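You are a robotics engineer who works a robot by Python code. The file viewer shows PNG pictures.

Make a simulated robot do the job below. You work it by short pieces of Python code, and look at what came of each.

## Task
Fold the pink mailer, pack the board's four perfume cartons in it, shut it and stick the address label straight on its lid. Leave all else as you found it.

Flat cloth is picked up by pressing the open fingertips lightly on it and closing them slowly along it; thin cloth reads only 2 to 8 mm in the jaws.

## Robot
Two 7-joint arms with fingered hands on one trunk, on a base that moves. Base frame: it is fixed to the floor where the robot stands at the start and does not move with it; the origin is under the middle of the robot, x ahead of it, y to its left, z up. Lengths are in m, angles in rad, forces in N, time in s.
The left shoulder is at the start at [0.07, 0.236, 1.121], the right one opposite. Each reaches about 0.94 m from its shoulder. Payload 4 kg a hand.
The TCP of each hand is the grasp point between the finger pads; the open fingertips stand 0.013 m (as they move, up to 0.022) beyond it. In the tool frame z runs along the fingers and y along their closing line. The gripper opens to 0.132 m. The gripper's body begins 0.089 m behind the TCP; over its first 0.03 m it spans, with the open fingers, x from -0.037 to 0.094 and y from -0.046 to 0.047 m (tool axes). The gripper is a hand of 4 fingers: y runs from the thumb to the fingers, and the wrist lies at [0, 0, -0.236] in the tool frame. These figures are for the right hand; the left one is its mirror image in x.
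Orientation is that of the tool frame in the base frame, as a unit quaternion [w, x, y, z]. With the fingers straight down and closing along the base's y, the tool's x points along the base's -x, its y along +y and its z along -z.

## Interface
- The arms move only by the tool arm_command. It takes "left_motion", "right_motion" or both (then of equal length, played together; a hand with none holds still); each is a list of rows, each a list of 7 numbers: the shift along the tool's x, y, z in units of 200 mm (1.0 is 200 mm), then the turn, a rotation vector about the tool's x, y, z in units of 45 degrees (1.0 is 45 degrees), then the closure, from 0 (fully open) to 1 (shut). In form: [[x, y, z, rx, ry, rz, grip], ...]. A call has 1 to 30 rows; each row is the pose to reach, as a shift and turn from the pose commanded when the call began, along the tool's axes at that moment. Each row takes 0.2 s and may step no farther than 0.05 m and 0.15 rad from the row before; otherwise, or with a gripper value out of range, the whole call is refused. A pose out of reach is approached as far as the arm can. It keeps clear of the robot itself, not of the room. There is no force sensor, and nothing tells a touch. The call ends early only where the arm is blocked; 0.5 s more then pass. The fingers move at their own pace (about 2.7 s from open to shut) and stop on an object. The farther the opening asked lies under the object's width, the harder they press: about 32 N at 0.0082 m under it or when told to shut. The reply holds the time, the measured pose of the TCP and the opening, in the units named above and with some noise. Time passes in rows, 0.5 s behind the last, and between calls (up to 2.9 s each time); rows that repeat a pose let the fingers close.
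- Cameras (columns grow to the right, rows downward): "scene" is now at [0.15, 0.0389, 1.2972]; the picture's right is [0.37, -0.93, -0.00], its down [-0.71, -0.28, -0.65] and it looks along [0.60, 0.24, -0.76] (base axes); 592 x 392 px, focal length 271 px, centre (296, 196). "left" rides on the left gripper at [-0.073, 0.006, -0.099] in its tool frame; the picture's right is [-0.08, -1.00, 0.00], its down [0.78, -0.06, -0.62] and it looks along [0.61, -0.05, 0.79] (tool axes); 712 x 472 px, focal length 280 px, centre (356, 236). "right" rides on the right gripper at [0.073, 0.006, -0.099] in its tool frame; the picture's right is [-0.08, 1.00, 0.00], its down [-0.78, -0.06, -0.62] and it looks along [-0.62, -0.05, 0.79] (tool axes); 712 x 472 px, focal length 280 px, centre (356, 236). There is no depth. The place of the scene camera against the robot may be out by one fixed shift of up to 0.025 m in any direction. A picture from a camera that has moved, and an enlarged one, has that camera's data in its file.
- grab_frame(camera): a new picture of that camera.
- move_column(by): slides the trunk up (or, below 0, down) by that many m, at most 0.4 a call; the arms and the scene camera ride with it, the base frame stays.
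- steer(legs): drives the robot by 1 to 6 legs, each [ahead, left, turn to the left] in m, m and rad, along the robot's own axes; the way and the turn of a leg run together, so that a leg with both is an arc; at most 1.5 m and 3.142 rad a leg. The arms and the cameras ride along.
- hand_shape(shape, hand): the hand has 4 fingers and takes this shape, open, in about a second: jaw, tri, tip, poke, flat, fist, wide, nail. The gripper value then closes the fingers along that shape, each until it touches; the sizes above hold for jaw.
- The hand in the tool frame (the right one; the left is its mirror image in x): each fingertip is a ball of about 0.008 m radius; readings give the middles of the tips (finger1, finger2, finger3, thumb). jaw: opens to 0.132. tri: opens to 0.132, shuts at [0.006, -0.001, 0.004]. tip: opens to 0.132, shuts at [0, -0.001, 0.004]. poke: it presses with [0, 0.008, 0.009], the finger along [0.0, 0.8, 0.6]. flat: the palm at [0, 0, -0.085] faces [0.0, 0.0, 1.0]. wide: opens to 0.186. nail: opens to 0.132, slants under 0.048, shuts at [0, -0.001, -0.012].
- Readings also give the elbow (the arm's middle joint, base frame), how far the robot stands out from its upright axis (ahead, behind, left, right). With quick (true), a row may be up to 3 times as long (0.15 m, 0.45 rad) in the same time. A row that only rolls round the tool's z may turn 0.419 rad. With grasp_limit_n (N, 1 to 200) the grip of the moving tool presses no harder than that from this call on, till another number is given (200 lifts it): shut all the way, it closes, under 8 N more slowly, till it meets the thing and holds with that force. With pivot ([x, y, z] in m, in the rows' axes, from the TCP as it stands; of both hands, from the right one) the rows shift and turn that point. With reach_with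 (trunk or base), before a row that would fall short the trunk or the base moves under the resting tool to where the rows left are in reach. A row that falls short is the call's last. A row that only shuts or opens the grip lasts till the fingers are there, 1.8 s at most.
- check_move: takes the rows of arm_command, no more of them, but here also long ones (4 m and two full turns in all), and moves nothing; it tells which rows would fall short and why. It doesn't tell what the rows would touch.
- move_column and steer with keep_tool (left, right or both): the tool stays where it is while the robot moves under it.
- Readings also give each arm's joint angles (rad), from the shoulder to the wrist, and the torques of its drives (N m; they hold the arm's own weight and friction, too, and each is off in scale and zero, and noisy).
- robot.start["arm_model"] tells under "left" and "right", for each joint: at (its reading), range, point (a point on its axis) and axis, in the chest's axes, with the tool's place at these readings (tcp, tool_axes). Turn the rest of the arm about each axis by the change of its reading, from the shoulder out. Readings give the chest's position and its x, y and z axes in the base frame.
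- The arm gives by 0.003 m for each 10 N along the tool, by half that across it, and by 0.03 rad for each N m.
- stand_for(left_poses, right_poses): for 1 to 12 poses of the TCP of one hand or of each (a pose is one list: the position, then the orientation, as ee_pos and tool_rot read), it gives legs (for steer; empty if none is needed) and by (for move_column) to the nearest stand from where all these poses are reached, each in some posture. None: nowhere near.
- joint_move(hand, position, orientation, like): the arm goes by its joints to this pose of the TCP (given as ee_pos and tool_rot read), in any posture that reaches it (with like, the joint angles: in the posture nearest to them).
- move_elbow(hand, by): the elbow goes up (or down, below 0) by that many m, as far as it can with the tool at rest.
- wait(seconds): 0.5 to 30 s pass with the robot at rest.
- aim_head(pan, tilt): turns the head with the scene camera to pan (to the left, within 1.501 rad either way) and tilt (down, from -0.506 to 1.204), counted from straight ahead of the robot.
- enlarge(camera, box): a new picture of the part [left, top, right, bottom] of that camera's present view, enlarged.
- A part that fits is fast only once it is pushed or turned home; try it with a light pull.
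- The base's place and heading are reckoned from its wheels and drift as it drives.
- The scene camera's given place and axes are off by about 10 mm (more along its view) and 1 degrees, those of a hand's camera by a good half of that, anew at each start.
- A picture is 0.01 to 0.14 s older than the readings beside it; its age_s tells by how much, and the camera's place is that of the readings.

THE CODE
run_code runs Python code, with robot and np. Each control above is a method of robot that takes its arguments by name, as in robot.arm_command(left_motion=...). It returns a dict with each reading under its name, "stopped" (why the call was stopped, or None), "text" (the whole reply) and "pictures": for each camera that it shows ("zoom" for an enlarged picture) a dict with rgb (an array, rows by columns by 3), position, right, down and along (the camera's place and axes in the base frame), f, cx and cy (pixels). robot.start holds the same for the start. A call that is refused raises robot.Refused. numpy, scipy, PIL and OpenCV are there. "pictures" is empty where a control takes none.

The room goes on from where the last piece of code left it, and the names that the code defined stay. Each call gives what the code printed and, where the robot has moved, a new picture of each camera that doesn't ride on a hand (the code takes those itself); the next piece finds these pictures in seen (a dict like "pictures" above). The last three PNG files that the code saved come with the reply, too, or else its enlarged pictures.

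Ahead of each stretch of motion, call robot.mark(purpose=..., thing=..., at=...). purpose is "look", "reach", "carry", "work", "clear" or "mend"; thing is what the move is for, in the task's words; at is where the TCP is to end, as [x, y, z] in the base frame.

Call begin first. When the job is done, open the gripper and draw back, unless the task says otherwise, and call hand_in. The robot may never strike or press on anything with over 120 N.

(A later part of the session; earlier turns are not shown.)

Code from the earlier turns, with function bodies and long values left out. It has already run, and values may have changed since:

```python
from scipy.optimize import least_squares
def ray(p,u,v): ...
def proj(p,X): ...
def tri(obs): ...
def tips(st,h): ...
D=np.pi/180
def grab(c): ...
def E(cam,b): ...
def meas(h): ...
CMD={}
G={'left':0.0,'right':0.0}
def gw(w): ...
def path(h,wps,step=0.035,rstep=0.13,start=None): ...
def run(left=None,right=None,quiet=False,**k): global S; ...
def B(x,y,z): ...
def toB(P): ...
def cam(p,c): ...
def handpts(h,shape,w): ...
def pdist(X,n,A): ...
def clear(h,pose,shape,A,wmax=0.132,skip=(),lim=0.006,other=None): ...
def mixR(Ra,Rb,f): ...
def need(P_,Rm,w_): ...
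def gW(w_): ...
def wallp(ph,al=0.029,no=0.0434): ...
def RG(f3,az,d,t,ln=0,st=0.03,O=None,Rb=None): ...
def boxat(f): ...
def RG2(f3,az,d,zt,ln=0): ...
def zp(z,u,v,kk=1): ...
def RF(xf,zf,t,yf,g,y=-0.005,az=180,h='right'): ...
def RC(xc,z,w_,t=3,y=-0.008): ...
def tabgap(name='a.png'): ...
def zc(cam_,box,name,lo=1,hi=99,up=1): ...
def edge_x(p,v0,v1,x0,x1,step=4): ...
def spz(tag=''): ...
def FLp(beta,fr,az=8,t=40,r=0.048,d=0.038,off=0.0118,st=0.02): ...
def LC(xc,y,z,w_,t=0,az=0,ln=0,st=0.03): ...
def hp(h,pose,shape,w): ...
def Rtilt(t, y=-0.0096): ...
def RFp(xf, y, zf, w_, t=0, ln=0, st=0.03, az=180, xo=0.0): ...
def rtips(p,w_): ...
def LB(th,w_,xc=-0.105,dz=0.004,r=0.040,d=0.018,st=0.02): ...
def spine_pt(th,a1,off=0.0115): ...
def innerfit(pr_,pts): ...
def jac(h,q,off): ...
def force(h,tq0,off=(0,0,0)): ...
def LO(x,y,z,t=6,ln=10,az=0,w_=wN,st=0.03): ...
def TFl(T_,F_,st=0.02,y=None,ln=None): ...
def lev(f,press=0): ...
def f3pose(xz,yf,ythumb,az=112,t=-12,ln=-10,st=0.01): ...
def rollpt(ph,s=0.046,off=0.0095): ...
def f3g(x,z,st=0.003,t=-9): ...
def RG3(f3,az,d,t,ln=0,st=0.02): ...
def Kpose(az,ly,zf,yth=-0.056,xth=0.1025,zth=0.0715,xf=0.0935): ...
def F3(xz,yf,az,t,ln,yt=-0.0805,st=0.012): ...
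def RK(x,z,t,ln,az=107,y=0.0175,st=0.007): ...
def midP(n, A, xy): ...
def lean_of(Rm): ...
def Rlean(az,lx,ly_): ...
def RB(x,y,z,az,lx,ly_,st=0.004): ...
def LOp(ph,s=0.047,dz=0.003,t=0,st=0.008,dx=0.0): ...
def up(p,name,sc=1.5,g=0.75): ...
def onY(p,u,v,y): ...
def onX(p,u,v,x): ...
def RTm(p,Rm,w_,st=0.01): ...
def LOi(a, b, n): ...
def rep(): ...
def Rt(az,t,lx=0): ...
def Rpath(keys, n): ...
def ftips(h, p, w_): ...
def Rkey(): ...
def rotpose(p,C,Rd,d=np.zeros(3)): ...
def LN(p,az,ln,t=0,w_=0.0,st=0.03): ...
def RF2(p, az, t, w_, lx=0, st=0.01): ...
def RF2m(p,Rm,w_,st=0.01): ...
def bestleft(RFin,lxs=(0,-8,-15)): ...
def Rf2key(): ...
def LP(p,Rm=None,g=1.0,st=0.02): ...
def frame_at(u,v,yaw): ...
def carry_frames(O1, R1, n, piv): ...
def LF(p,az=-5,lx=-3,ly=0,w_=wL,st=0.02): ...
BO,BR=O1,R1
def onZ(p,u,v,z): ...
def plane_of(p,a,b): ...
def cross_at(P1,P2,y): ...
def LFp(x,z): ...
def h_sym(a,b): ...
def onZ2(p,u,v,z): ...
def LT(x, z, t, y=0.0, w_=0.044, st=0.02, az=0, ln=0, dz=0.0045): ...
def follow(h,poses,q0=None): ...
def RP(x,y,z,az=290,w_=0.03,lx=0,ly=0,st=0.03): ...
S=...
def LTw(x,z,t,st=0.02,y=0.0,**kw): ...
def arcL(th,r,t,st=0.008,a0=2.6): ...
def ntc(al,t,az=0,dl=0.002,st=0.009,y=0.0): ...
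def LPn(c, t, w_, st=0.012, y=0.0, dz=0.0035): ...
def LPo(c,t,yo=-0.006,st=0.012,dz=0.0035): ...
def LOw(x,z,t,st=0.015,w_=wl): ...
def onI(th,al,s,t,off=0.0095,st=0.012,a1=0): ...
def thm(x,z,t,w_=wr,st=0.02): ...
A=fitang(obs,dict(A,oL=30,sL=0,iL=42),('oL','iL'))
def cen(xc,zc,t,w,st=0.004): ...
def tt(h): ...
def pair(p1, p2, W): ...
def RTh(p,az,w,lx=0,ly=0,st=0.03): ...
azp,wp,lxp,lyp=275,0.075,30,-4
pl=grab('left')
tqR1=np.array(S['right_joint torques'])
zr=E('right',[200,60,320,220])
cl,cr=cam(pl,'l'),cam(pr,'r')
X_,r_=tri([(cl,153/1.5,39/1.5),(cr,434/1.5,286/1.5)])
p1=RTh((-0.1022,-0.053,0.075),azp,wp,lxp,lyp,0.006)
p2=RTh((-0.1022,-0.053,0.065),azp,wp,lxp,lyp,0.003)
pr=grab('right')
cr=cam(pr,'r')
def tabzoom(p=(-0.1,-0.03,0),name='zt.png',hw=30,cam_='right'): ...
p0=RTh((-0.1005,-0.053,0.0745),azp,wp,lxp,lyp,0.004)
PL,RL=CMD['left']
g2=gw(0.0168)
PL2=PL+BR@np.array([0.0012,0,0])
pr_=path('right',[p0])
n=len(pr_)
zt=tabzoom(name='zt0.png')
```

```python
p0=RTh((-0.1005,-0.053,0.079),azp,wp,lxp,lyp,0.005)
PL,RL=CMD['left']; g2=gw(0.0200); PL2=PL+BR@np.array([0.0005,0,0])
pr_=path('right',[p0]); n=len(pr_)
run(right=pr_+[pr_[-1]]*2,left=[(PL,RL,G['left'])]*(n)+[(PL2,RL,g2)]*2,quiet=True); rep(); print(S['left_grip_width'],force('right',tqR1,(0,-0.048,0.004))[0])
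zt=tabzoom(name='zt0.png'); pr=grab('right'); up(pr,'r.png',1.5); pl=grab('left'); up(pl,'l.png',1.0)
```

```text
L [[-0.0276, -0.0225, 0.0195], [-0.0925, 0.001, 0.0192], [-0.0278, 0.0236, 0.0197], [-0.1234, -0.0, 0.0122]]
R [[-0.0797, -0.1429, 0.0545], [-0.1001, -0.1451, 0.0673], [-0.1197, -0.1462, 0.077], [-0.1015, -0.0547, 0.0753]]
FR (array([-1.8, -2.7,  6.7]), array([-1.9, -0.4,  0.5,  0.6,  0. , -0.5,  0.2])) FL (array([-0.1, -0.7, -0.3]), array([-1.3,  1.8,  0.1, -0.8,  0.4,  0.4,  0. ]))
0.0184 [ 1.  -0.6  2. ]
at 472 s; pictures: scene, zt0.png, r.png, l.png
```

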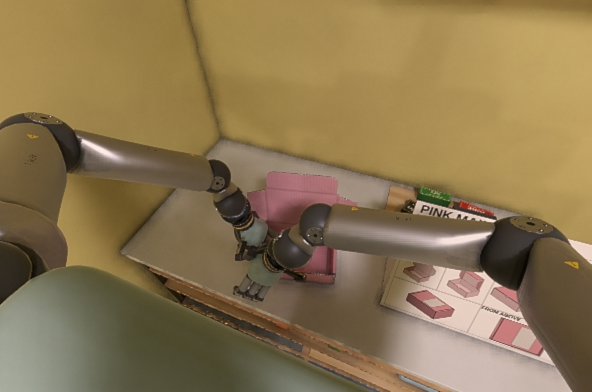

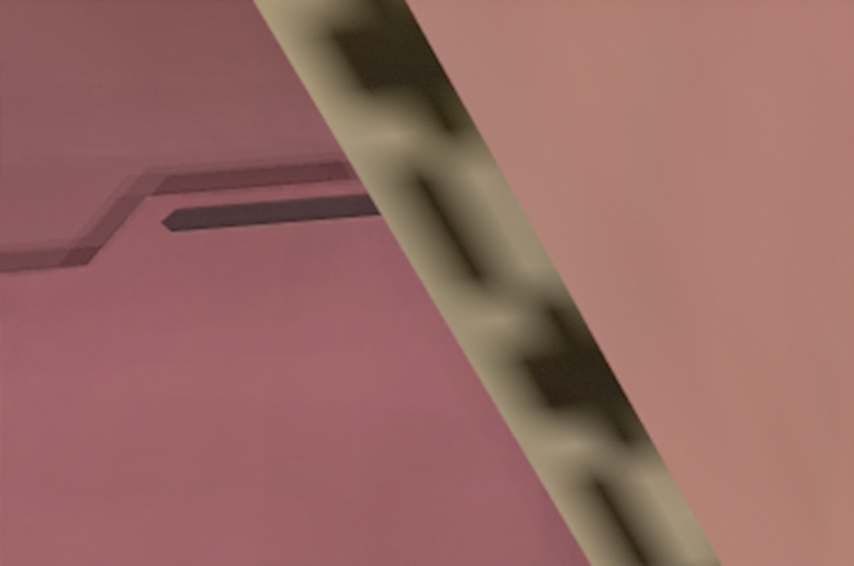

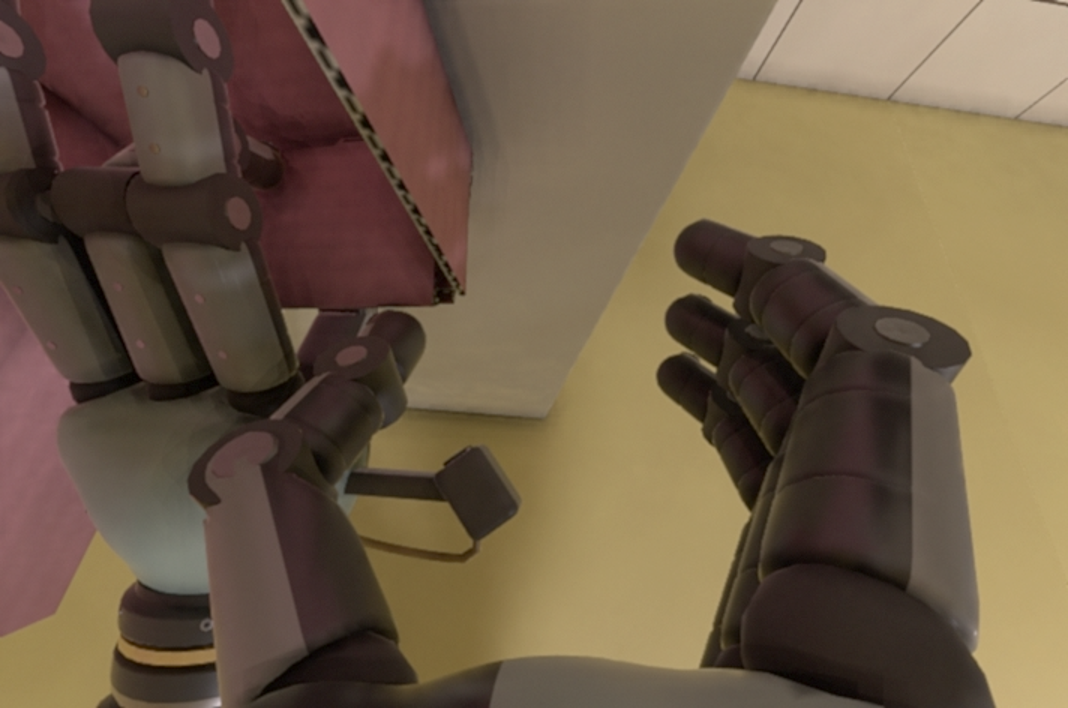

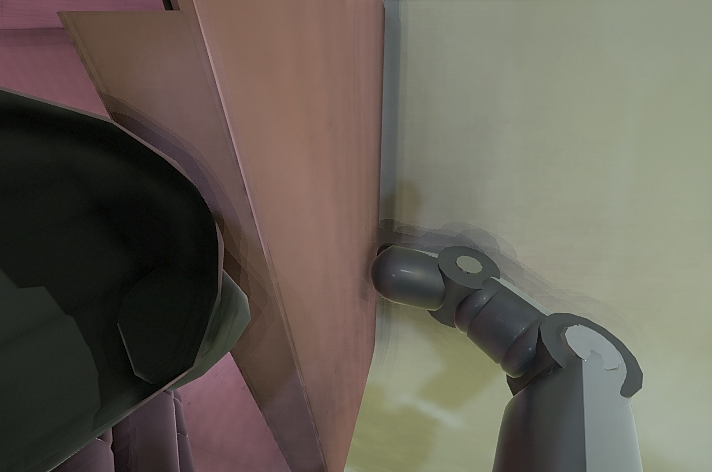

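```python
cl,cr=cam(pl,'l'),cam(pr,'r')
X_,r_=tri([(cl,57,12),(cr,437/1.5,303/1.5)]); Xc=toB(X_); print('ridge corner',Xc.round(4),r_)
xr=Xc[0]-0.0022-0.012*np.tan(3.5*D)+0.0012
p2=RTh((xr,-0.053,0.0645),azp,wp,lxp,lyp,0.003)
run(right=path('right',[RTh((xr,-0.053,0.076),azp,wp,lxp,lyp,0.004),p2]),quiet=True); rep(); print(S['left_grip_width'],force('right',tqR1,(0,-0.048,0.004))[0])
zt=tabzoom(name='zt0.png'); pl=grab('left'); up(pl,'l.png',1.0)
```

```text
ridge corner [-0.0958 -0.0669  0.0667] [0.0006, 0.0006]
L [[-0.0263, -0.022, 0.0199], [-0.0899, 0.0008, 0.02], [-0.0264, 0.0241, 0.0201], [-0.1201, 0.0019, 0.0141]]
R [[-0.0792, -0.1432, 0.0466], [-0.0994, -0.1459, 0.0596], [-0.1189, -0.1473, 0.0695], [-0.1023, -0.0521, 0.0701]]
FR (array([  0.6,  -1. , -10.3]), array([-1.6, -1.3,  0.5,  0.5, -0.1, -0.5,  0.1])) FL (array([-1.8, -0.8,  0.9]), array([-0.6,  1.6, -0.5, -0.5,  0.4,  0.4,  0.1]))
0.0178 [  3.4   1.  -15. ]
at 474 s; pictures: scene, zt0.png, l.png
```

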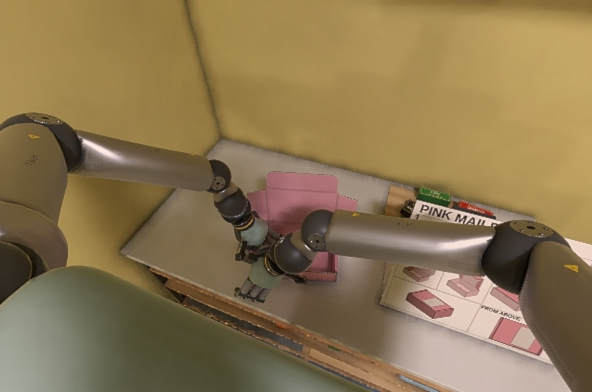

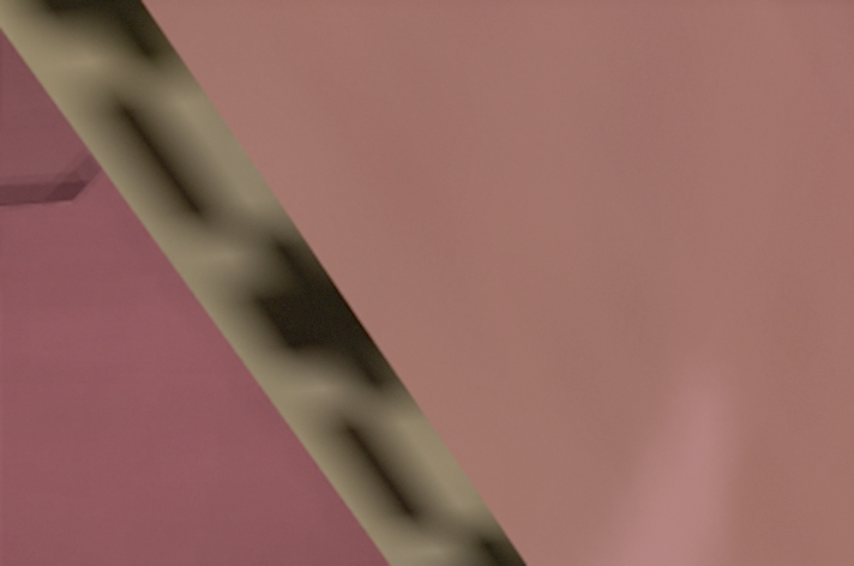

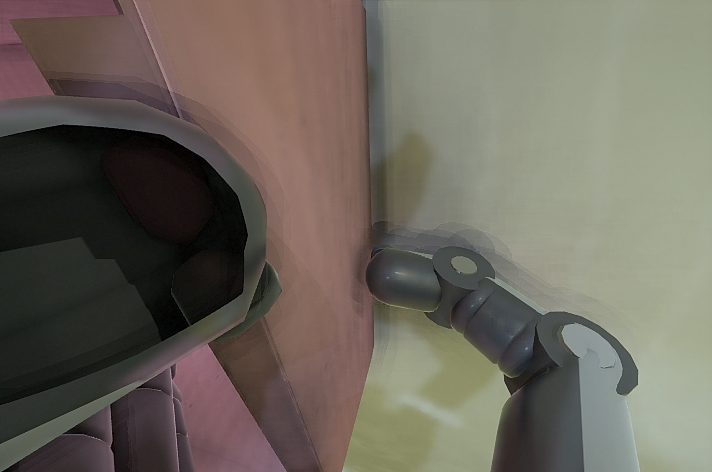

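```python
PL,RL=CMD['left']
run(left=[(PL,RL,1.0)]*5,quiet=True,grasp_limit_n=7.5); rep(); print(S['left_grip_width'],force('right',tqR1,(0,-0.048,0.004))[0])
zt=tabzoom((-0.097,-0.02,0),name='zt0.png',hw=36); pl=grab('left'); up(pl,'l.png',1.0)
```

```text
L [[-0.0185, -0.0221, 0.0272], [-0.0925, 0.0004, 0.0168], [-0.0246, 0.0239, 0.0215], [-0.1174, 0.0005, 0.0116]]
R [[-0.0799, -0.1417, 0.0474], [-0.1001, -0.1443, 0.0604], [-0.1197, -0.1457, 0.0703], [-0.1017, -0.0534, 0.0716]]
FR (array([ -1. ,  -2.1, -12. ]), array([-1.5, -0.4,  0.8,  0.2, -0.1, -0.2,  0.1])) FL (array([ 2. , -0.7,  0.8]), array([-1.1,  1.4,  0.1, -0.7,  0.3,  0.4,  0. ]))
0.0101 [  1.8  -0.1 -16.7]
at 476 s; pictures: scene, zt0.png, l.png
```

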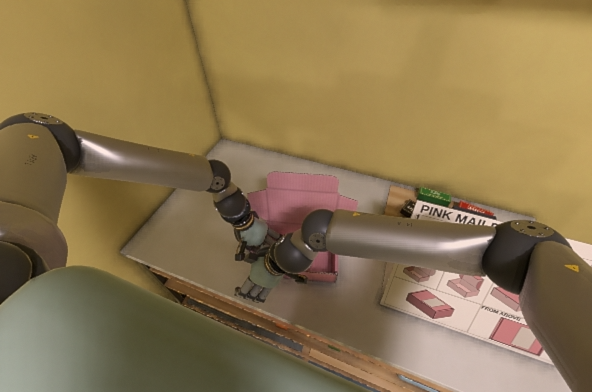

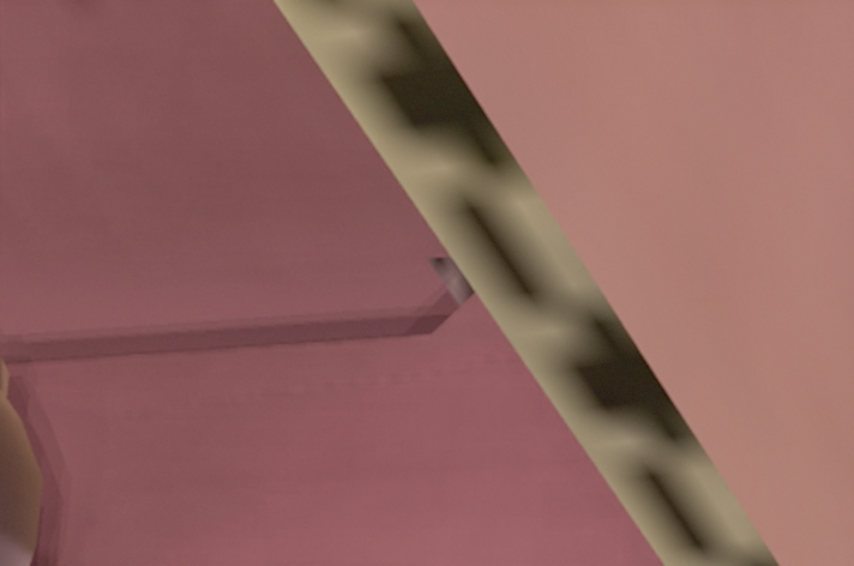

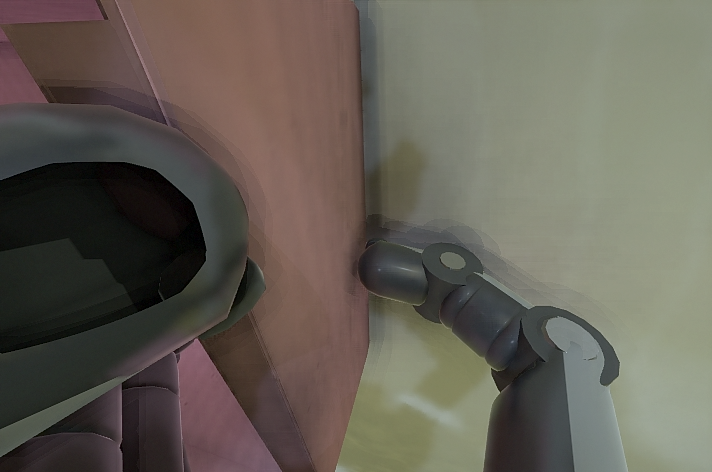

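```python
p3=RTh((xr+0.0025,-0.053,0.0545),azp,wp,lxp,lyp,0.0025)
run(right=path('right',[p3]),quiet=True); rep(); print(S['left_grip_width'],force('right',tqR1,(0,-0.048,0.004))[0])
zt=tabzoom((-0.097,-0.02,0),name='zt0.png',hw=36); pl=grab('left'); up(pl,'l.png',1.0); pr=grab('right'); up(pr,'r.png',1.5)
```

```text
L [[-0.0182, -0.0221, 0.0275], [-0.0922, 0.0003, 0.0171], [-0.0279, 0.0238, 0.0203], [-0.1171, 0.0004, 0.0119]]
R [[-0.0792, -0.1414, 0.0445], [-0.0992, -0.1443, 0.0576], [-0.1187, -0.1459, 0.0677], [-0.1008, -0.0537, 0.0711]]
FR (array([  0.3,  -0.5, -24.4]), array([-2.5, -0.1,  0.5,  0.8,  0.1, -0.6,  0.1])) FL (array([ 2.4, -1.8,  1.2]), array([-1. ,  1.1,  0.2, -1. ,  0.2,  0.4,  0. ]))
0.01 [  3.1   1.5 -29.1]
at 478 s; pictures: scene, zt0.png, l.png, r.png
```

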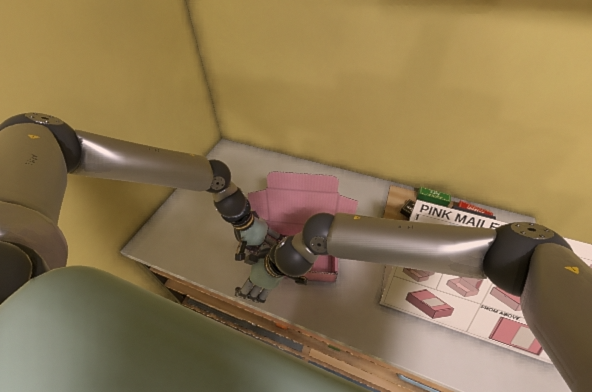

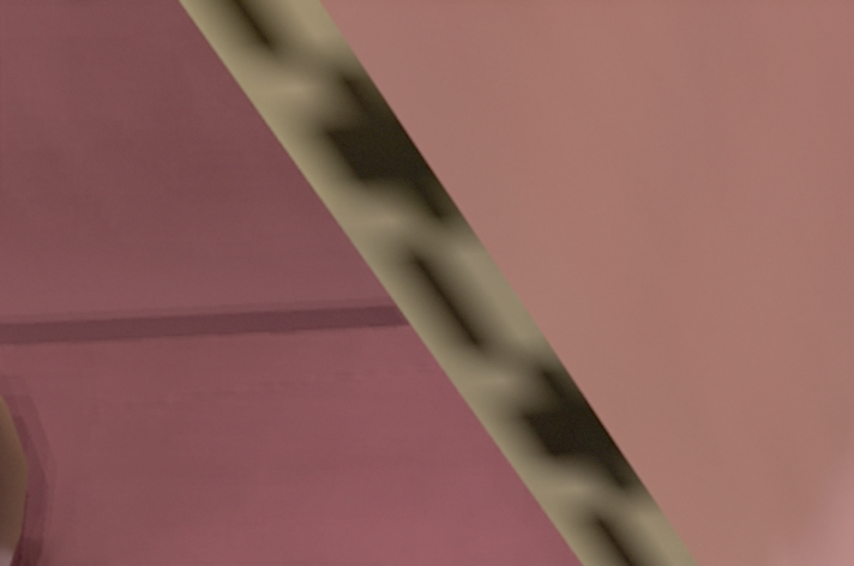

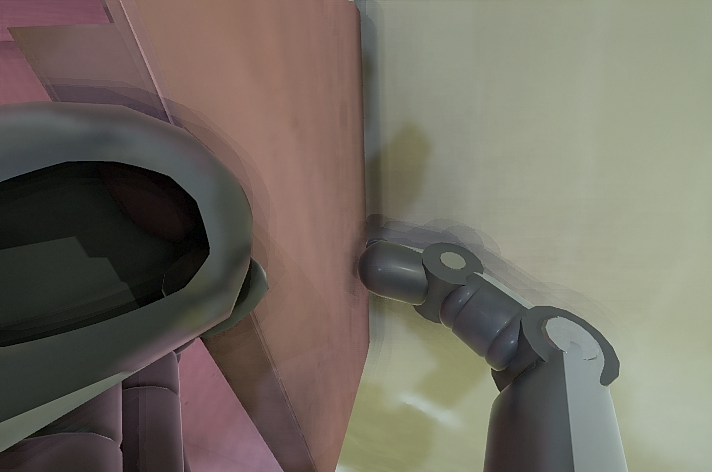

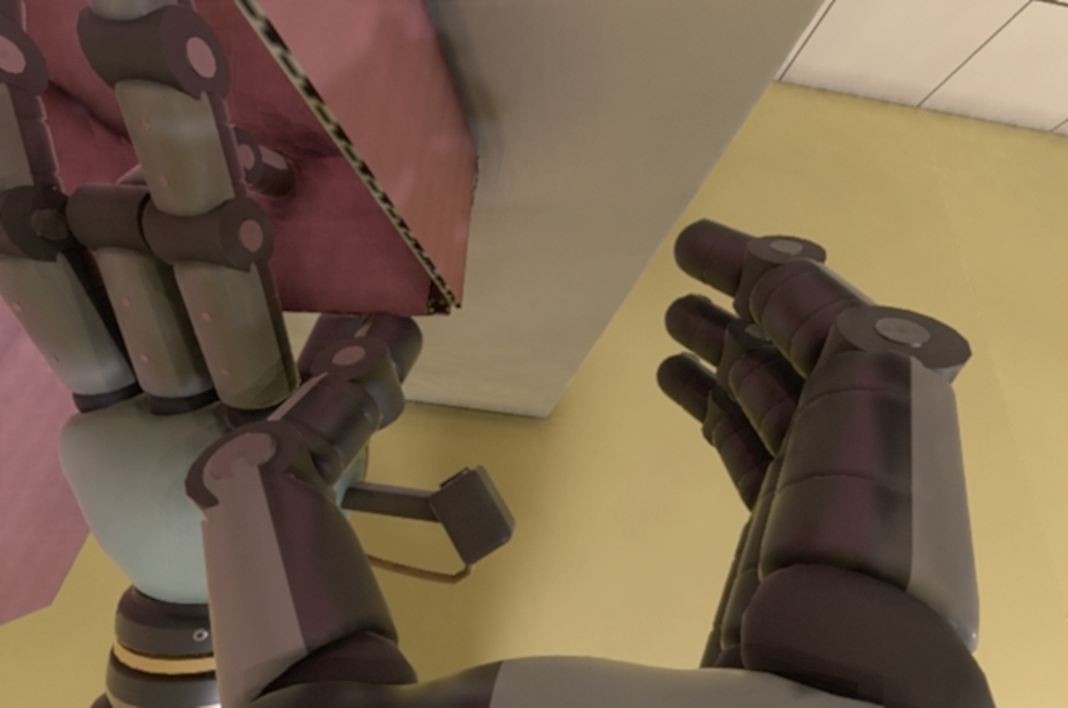

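```python
cl,cr=cam(pl,'l'),cam(pr,'r')
X_,r_=tri([(cl,7,27),(cr,429/1.5,315/1.5)]); Xc=toB(X_); print('ridge corner',Xc.round(4),r_)
for nm,(u,v) in dict(pk1=(7,27),pk2=(205,345),pk3=(278,470),a1=(107,22),a1b=(300,440)).items(): print(nm,onZ(cl,u,v,Xc[2] if nm[0]=='p' else Xc[2]-0.001))
# ball from left silhouette
sil=[(120,103),(180,125),(220,165),(246,210),(252,245),(238,290),(200,325)]
o=np.array(cl['position']); ds=np.array([ray(cl,u,v)[1] for u,v in sil])
orr,dr=ray(cr,393/1.5,344/1.5)
def f(x):
    c=x[:3]; return np.r_[np.linalg.norm(np.cross(c-o,ds),axis=1)-0.009,np.cross(c-orr,dr)]*1000
s=least_squares(f,B(-0.1,-0.054,0.074)); print('ball',toB(s.x).round(4),np.round(s.fun,1),'cam',toB(o).round(4))
```

```text
ridge corner [-0.09   -0.0652  0.0658] [0.0005, 0.0005]
pk1 [-0.0896 -0.0647  0.0658]
pk2 [-0.0945 -0.0248  0.0658]
pk3 [-0.1006  0.0411  0.0658]
a1 [-0.0979 -0.0657  0.0648]
a1b [-0.1087  0.009   0.0648]
ball [-0.1003 -0.0531  0.0717] [ 0.3  0.3 -0.2 -0.1  0.1  0.2 -0.1  0.1 -0.1 -0.3] cam [-0.1206 -0.0675  0.0834]
at 478 s; pictures: none, as the robot has not moved
```

```python
wps=[RTh((-0.0992,-0.053,0.0735),azp,wp,lxp,lyp,0.007),RTh((-0.0985,-0.053,0.082),azp,wp,lxp,lyp,0.009),RTh((-0.0915,-0.053,0.083),azp,wp,lxp,lyp,0.007),RTh((-0.0912,-0.053,0.0755),azp,wp,lxp,lyp,0.004)]
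robot.mark(purpose='mend',thing='pink mailer left wall ridge',at=list(map(float,wps[-1][0])))
run(right=path('right',wps),quiet=True); rep(); print(S['left_grip_width'],force('right',tqR1,(0,-0.048,0.004))[0])
zt=tabzoom((-0.097,-0.02,0),name='zt0.png',hw=36); pl=grab('left'); up(pl,'l.png',1.0); pr=grab('right'); up(pr,'r.png',1.5)
```

```text
L [[-0.0183, -0.0227, 0.0279], [-0.0926, 0.0003, 0.0182], [-0.028, 0.0232, 0.0207], [-0.1173, -0.0002, 0.0124]]
R [[-0.0712, -0.1429, 0.0537], [-0.0916, -0.145, 0.0665], [-0.1112, -0.146, 0.0762], [-0.0941, -0.0527, 0.0748]]
FR (array([-2.1, -2.5,  6.3]), array([-1.8,  0.2,  0.8,  0.4, -0. , -0.3,  0.1])) FL (array([ 0.4, -0.4, -0.5]), array([-1. ,  1.5, -0. , -0.8,  0.3,  0.4,  0. ]))
0.0083 [ 0.8 -0.4  1.7]
at 480 s; pictures: scene, zt0.png, l.png, r.png
```

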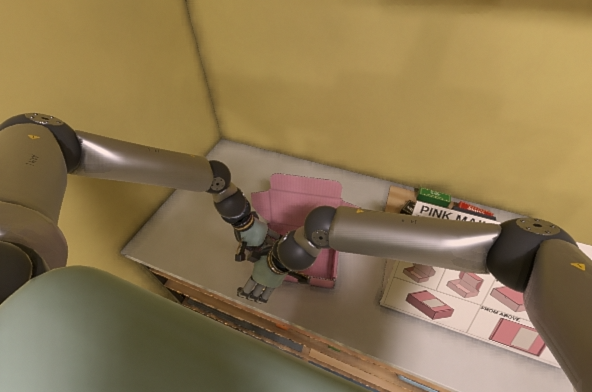

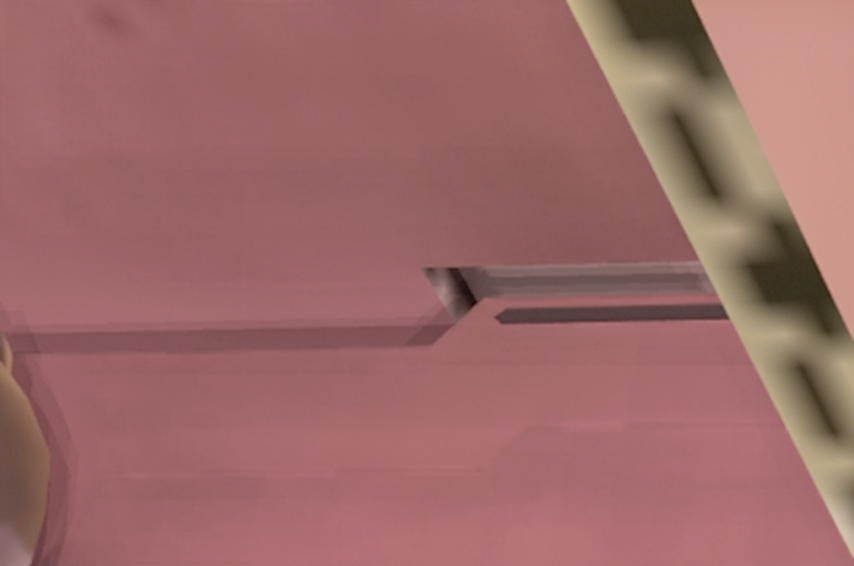

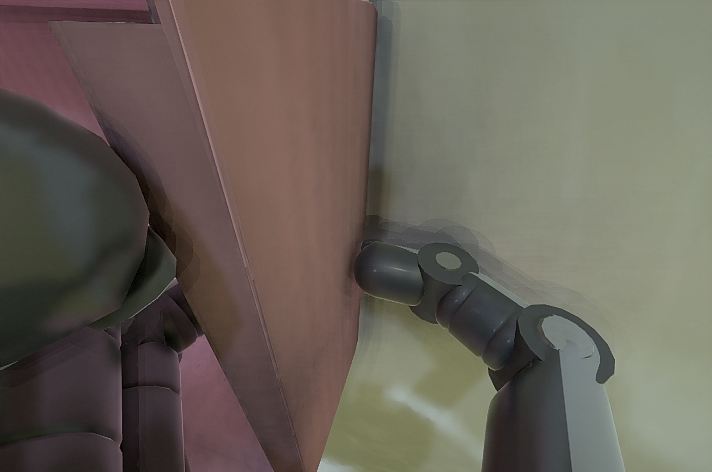

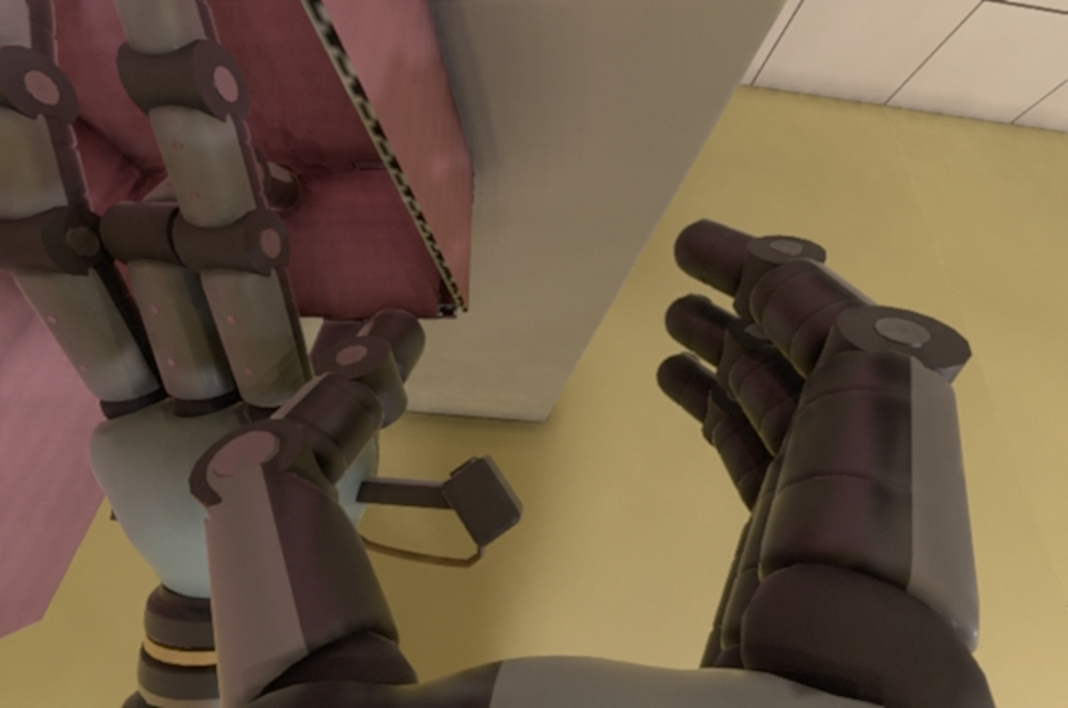

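```python
cl,cr=cam(pl,'l'),cam(pr,'r')
X_,r_=tri([(cl,48,21),(cr,439/1.5,319/1.5)]); Xc=toB(X_); print('ridge corner',Xc.round(4),r_)
a=onZ(cl,48,21,Xc[2]); b=onZ(cl,273,470,Xc[2]); xp=a[0]+(b[0]-a[0])*(-0.053-a[1])/(b[1]-a[1]); print(a,b,xp)
xb=toB(tips(S,'right'))[3][0]+0.0005; dx=(xp-0.0012)-xb; print('ball',xb,'dx',dx)
x0=-0.0912+dx
wps=[RTh((x0,-0.053,0.0755),azp,wp,lxp,lyp,0.003),RTh((x0,-0.053,0.072),azp,wp,lxp,lyp,0.003),RTh((x0+0.002,-0.053,0.061),azp,wp,lxp,lyp,0.003)]
robot.mark(purpose='work',thing='pink mailer left tabs',at=list(map(float,wps[-1][0])))
run(right=path('right',wps),quiet=True); rep(); print(S['left_grip_width'],force('right',tqR1,(0,-0.048,0.004))[0])
zt=tabzoom((-0.099,-0.025,0),name='zt0.png',hw=36); pl=grab('left'); up(pl,'l.png',1.0); pr=grab('right'); up(pr,'r.png',1.5)
```

```text
ridge corner [-0.094  -0.0656  0.0657] [0.0004, 0.0004]
[-0.0943 -0.066   0.0657] [-0.0989  0.0374  0.0657] -0.09487833655705996
ball -0.09359880302337172 dx -0.0024795335336882524
L [[-0.0185, -0.0233, 0.0279], [-0.0936, 0.0001, 0.0166], [-0.0281, 0.0227, 0.0209], [-0.1159, -0.0005, 0.0134]]
R [[-0.0718, -0.1438, 0.0384], [-0.0921, -0.1459, 0.0512], [-0.1117, -0.1469, 0.061], [-0.094, -0.053, 0.0593]]
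FR (array([-5.6, -1.4,  1.9]), array([-1.4, -0.8,  0.9,  0.1, -0.1, -0.3,  0.2])) FL (array([ 1.7, -0. , -1.4]), array([-1.3,  1.6,  0.2, -0.8,  0.3,  0.4,  0.1]))
0.008 [-2.6  0.5 -2.7]
at 481 s; pictures: scene, zt0.png, l.png, r.png
```

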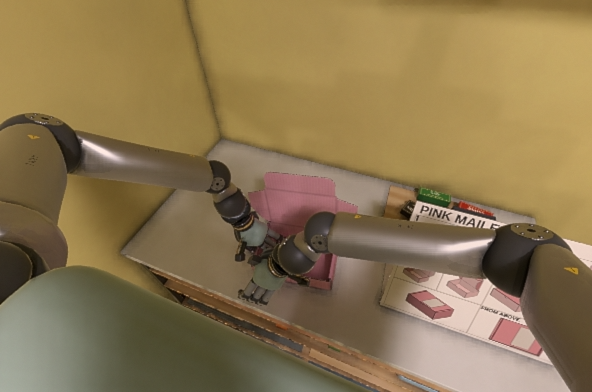

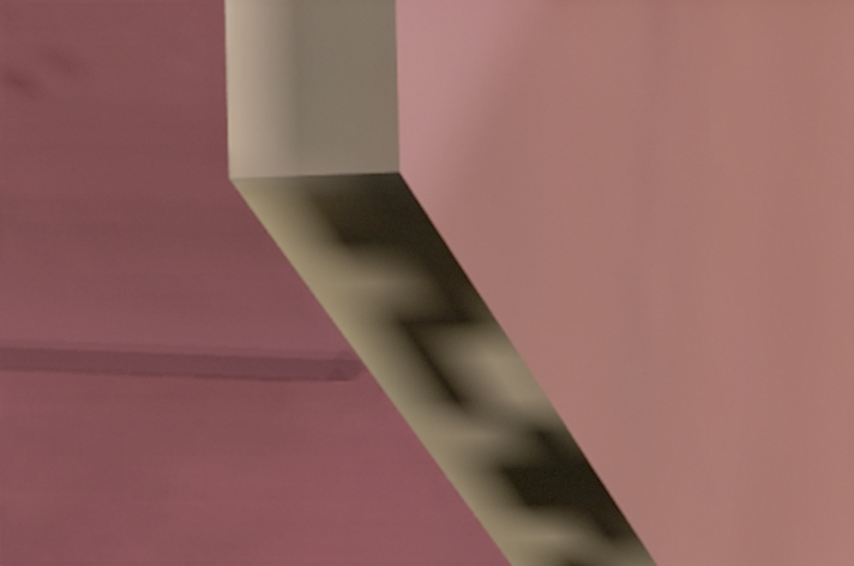

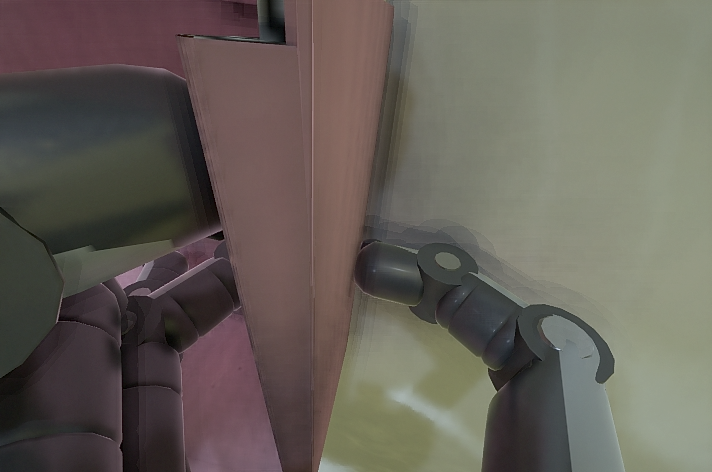

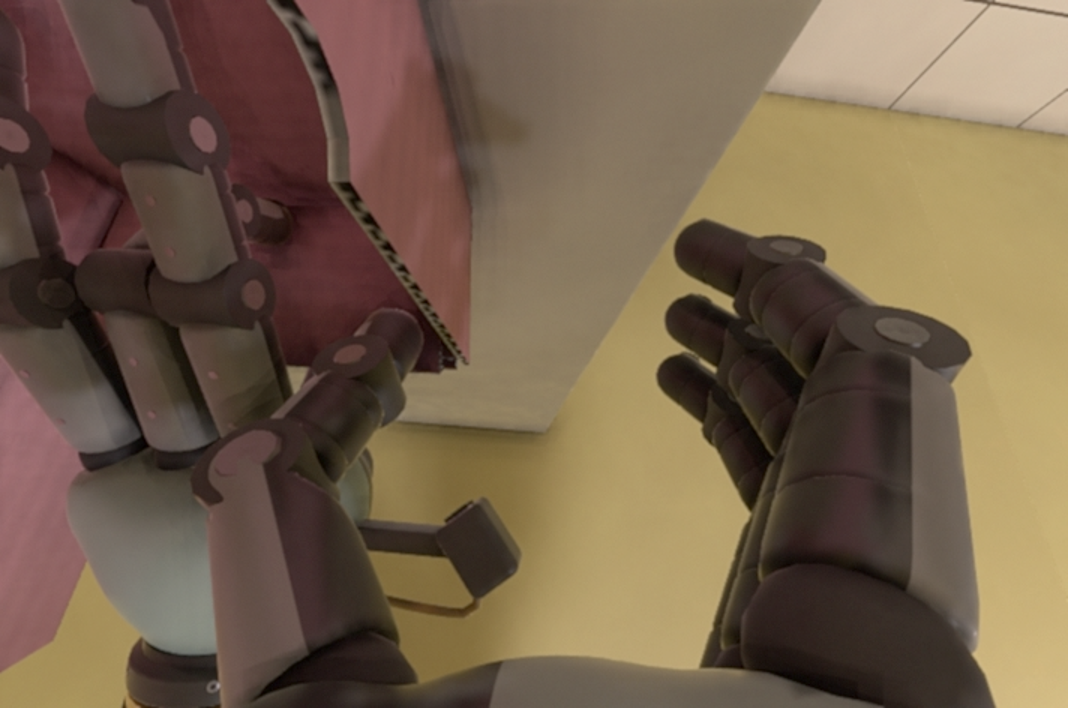

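```python
wps=[RTh((-0.0895,-0.053,0.070),azp,wp,lxp,lyp,0.009),RTh((-0.090,-0.053,0.083),azp,wp,lxp,lyp,0.009),RTh((-0.0975,-0.053,0.083),azp,wp,lxp,lyp,0.008),RTh((-0.0975,-0.053,0.0785),azp,wp,lxp,lyp,0.005)]
robot.mark(purpose='mend',thing='pink mailer left wall ridge',at=list(map(float,wps[-1][0])))
run(right=path('right',wps),quiet=True); rep(); print(S['left_grip_width'],force('right',tqR1,(0,-0.048,0.004))[0])
zt=tabzoom((-0.097,-0.025,0),name='zt0.png',hw=36); pl=grab('left'); up(pl,'l.png',1.0); pr=grab('right'); up(pr,'r.png',1.5)
```

```text
L [[-0.0183, -0.0227, 0.0278], [-0.0922, 0.0006, 0.0171], [-0.028, 0.0232, 0.0206], [-0.1158, -0.0003, 0.0134]]
R [[-0.0774, -0.1439, 0.0566], [-0.0977, -0.1461, 0.0695], [-0.1174, -0.1471, 0.0792], [-0.0995, -0.0546, 0.0782]]
FR (array([-3.6, -1.8,  3.7]), array([-1.8, -0.6,  0.4,  0.7,  0. , -0.5,  0.2])) FL (array([-0.1, -0.5,  0.5]), array([-0.9,  1.3, -0. , -0.8,  0.3,  0.4,  0.1]))
0.008 [-0.7  0.3 -1. ]
at 483 s; pictures: scene, zt0.png, l.png, r.png
```

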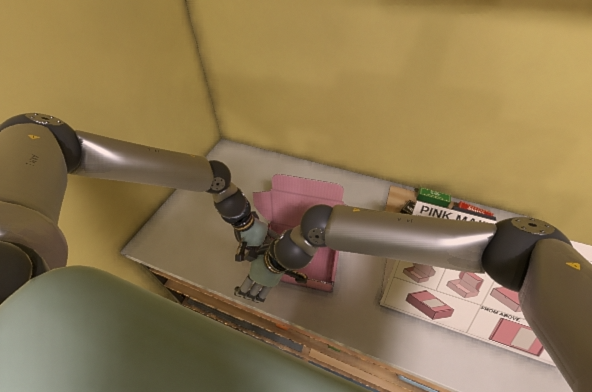

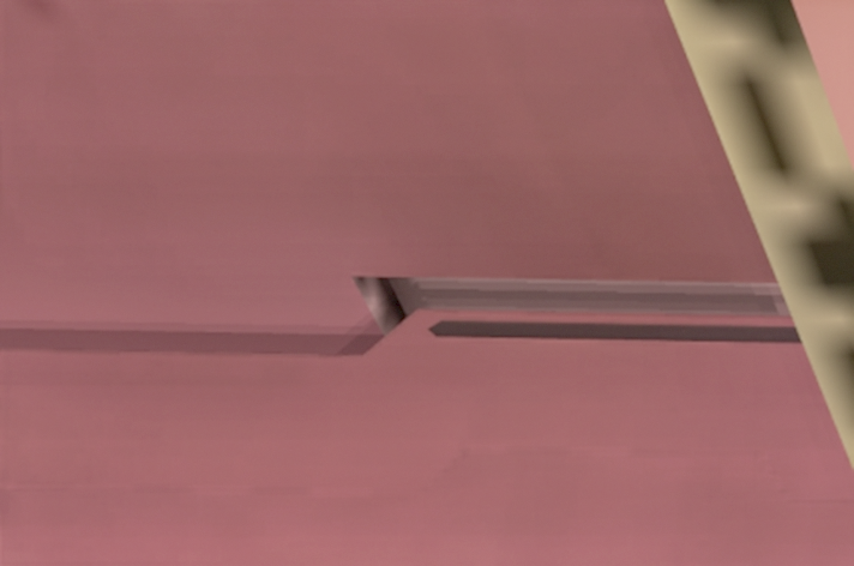

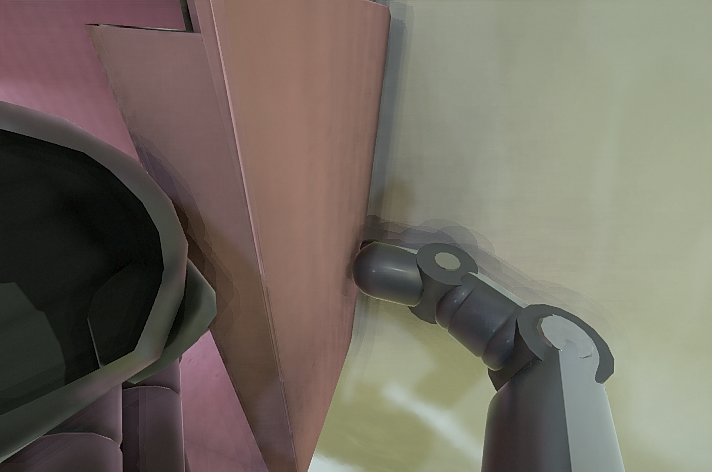

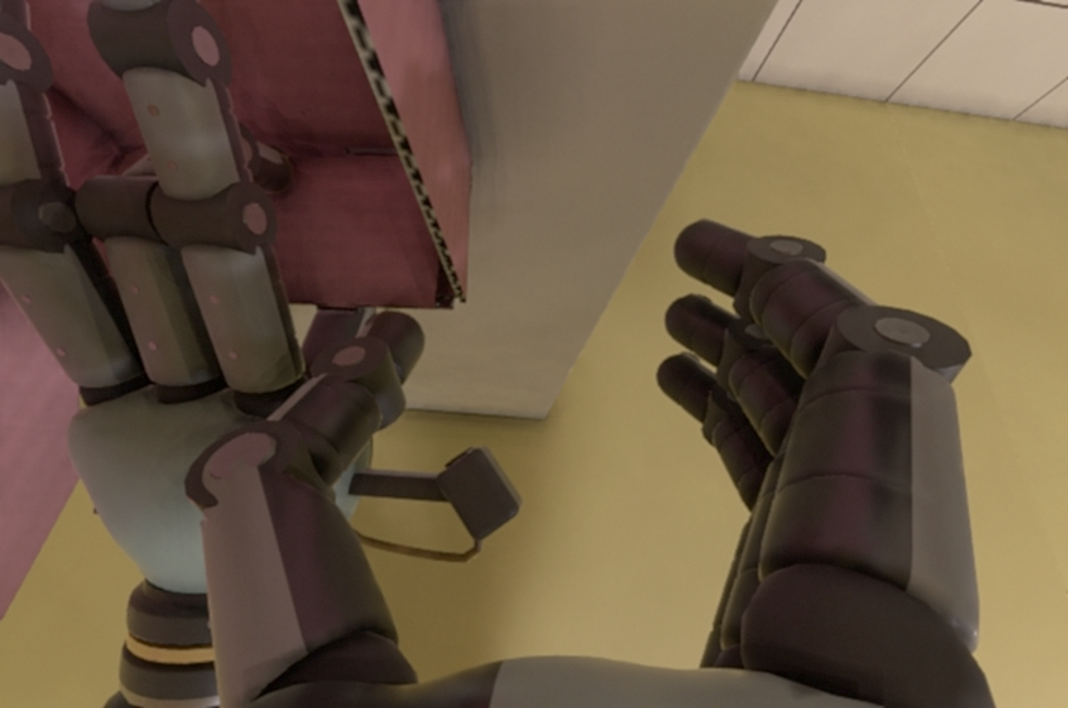

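```python
cl,cr=cam(pl,'l'),cam(pr,'r')
X_,r_=tri([(cl,87,25),(cr,437/1.5,308/1.5)]); Xc=toB(X_); print('ridge corner',Xc.round(4),r_)
a=onZ(cl,87,25,Xc[2]); b=onZ(cl,269,470,Xc[2]); xp=a[0]+(b[0]-a[0])*(-0.053-a[1])/(b[1]-a[1]); print(a,b,xp)
xb=toB(tips(S,'right'))[3][0]+0.0005; dx=(xp-0.0045)-xb; print('ball',xb,'dx',dx)
x0=-0.0975+dx
wps=[RTh((x0,-0.053,0.0775),azp,wp,lxp,lyp,0.003),RTh((x0,-0.053,0.074),azp,wp,lxp,lyp,0.003),RTh((x0+0.001,-0.053,0.0675),azp,wp,lxp,lyp,0.0025)]
robot.mark(purpose='work',thing='pink mailer left tabs',at=list(map(float,wps[-1][0])))
run(right=path('right',wps),quiet=True); rep(); print(S['left_grip_width'],force('right',tqR1,(0,-0.048,0.004))[0])
zt=tabzoom((-0.099,-0.025,0),name='zt0.png',hw=36); pl=grab('left'); up(pl,'l.png',1.0)
```

```text
ridge corner [-0.097  -0.0661  0.0652] [0.0001, 0.0001]
[-0.097  -0.066   0.0652] [-0.0969  0.0417  0.0652] -0.09698792943361188
ball -0.09896903792492869 dx -0.002518891508683202
L [[-0.0187, -0.0231, 0.0279], [-0.0946, -0.0004, 0.0175], [-0.0271, 0.0228, 0.0212], [-0.1159, 0.0003, 0.0127]]
R [[-0.0792, -0.1425, 0.0478], [-0.0995, -0.1448, 0.0606], [-0.1191, -0.146, 0.0704], [-0.1014, -0.0522, 0.0698]]
FR (array([-4.6, -1.3, -3.5]), array([-1.8, -0.3,  0.3,  0.7,  0. , -0.5,  0.1])) FL (array([ 1.8, -1.1, -0.5]), array([-1.7,  2. ,  0.3, -1.1,  0.4,  0.6,  0.1]))
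0.0077 [-1.7  0.7 -8.2]
at 484 s; pictures: scene, zt0.png, l.png
```

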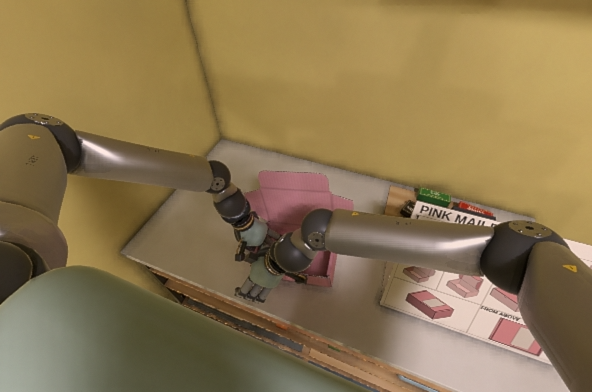

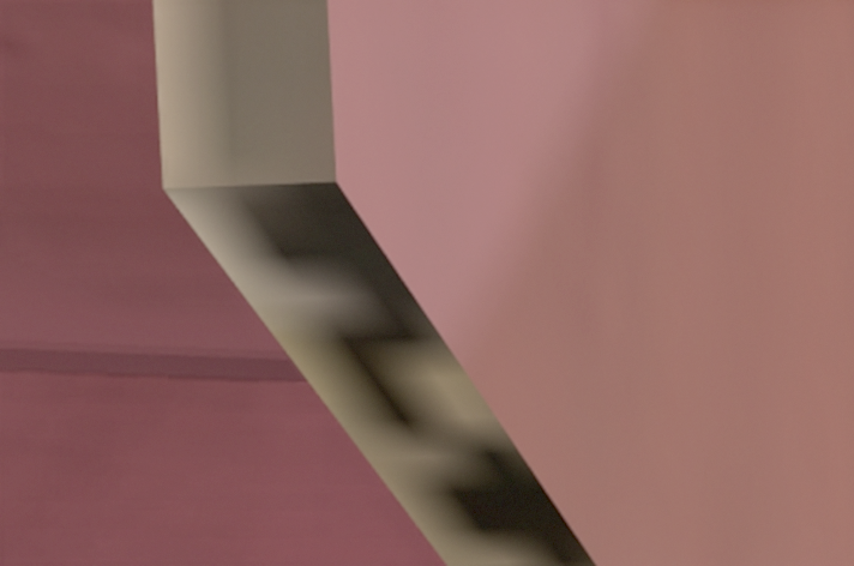

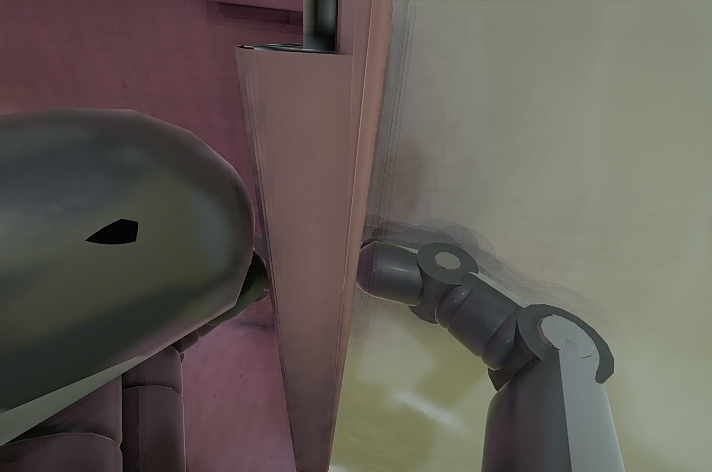

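```python
azp=290
wps=[RTh((-0.0965,-0.053,0.076),275,wp,lxp,lyp,0.006),RTh((-0.097,-0.053,0.084),azp,wp,lxp,lyp,0.006)]
Lp=(meas('left')[0],meas('left')[1],gw(0.015))
print(clear('right',RTh((-0.101,-0.053,0.072),azp,wp,lxp,lyp),'jaw',A,skip=('oL','sL','iL','eFL'),other=('left',Lp,'nail',0.132),lim=0.02))
pr_=path('right',wps,rstep=0.09); n=len(pr_)
b=cen(0.1068,0.015,14,0.012); g2=gw(0.0158)
PL,RL=CMD['left']
robot.mark(purpose='mend',thing='pink mailer left wall ridge',at=list(map(float,wps[-1][0])))
run(right=pr_+[pr_[-1]]*1,left=[(PL,RL,1.0)]*2+[(b[0],b[1],g2)]*(n-1),quiet=True,grasp_limit_n=7.5); rep(); print(S['left_grip_width'],force('right',tqR1,(0,-0.048,0.004))[0])
zt=tabzoom((-0.099,-0.033,0),name='zt0.png',hw=30); pl=grab('left'); up(pl,'l.png',1.0); pr=grab('right'); up(pr,'r.png',1.5)
```

```text
[('front', 'th2', 13), ('hand', 'th1', 'f1_0', 7)]
L [[-0.0185, -0.0222, 0.0237], [-0.089, 0.0002, 0.0187], [-0.0273, 0.0238, 0.0199], [-0.1227, 0.0004, 0.0118]]
R [[-0.059, -0.1337, 0.0523], [-0.0785, -0.1413, 0.0642], [-0.0976, -0.1474, 0.0733], [-0.0998, -0.0526, 0.0821]]
FR (array([-2.6, -1.6,  4.6]), array([-1.4, -0.5,  1. ,  0.1, -0.2, -0.2,  0.1])) FL (array([-0.7, -0.2, -1.4]), array([-1.2,  1.7,  0.2, -0.9,  0.3,  0.4,  0. ]))
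0.0179 [0.3 0.5 0.2]
at 486 s; pictures: scene, zt0.png, l.png, r.png
```

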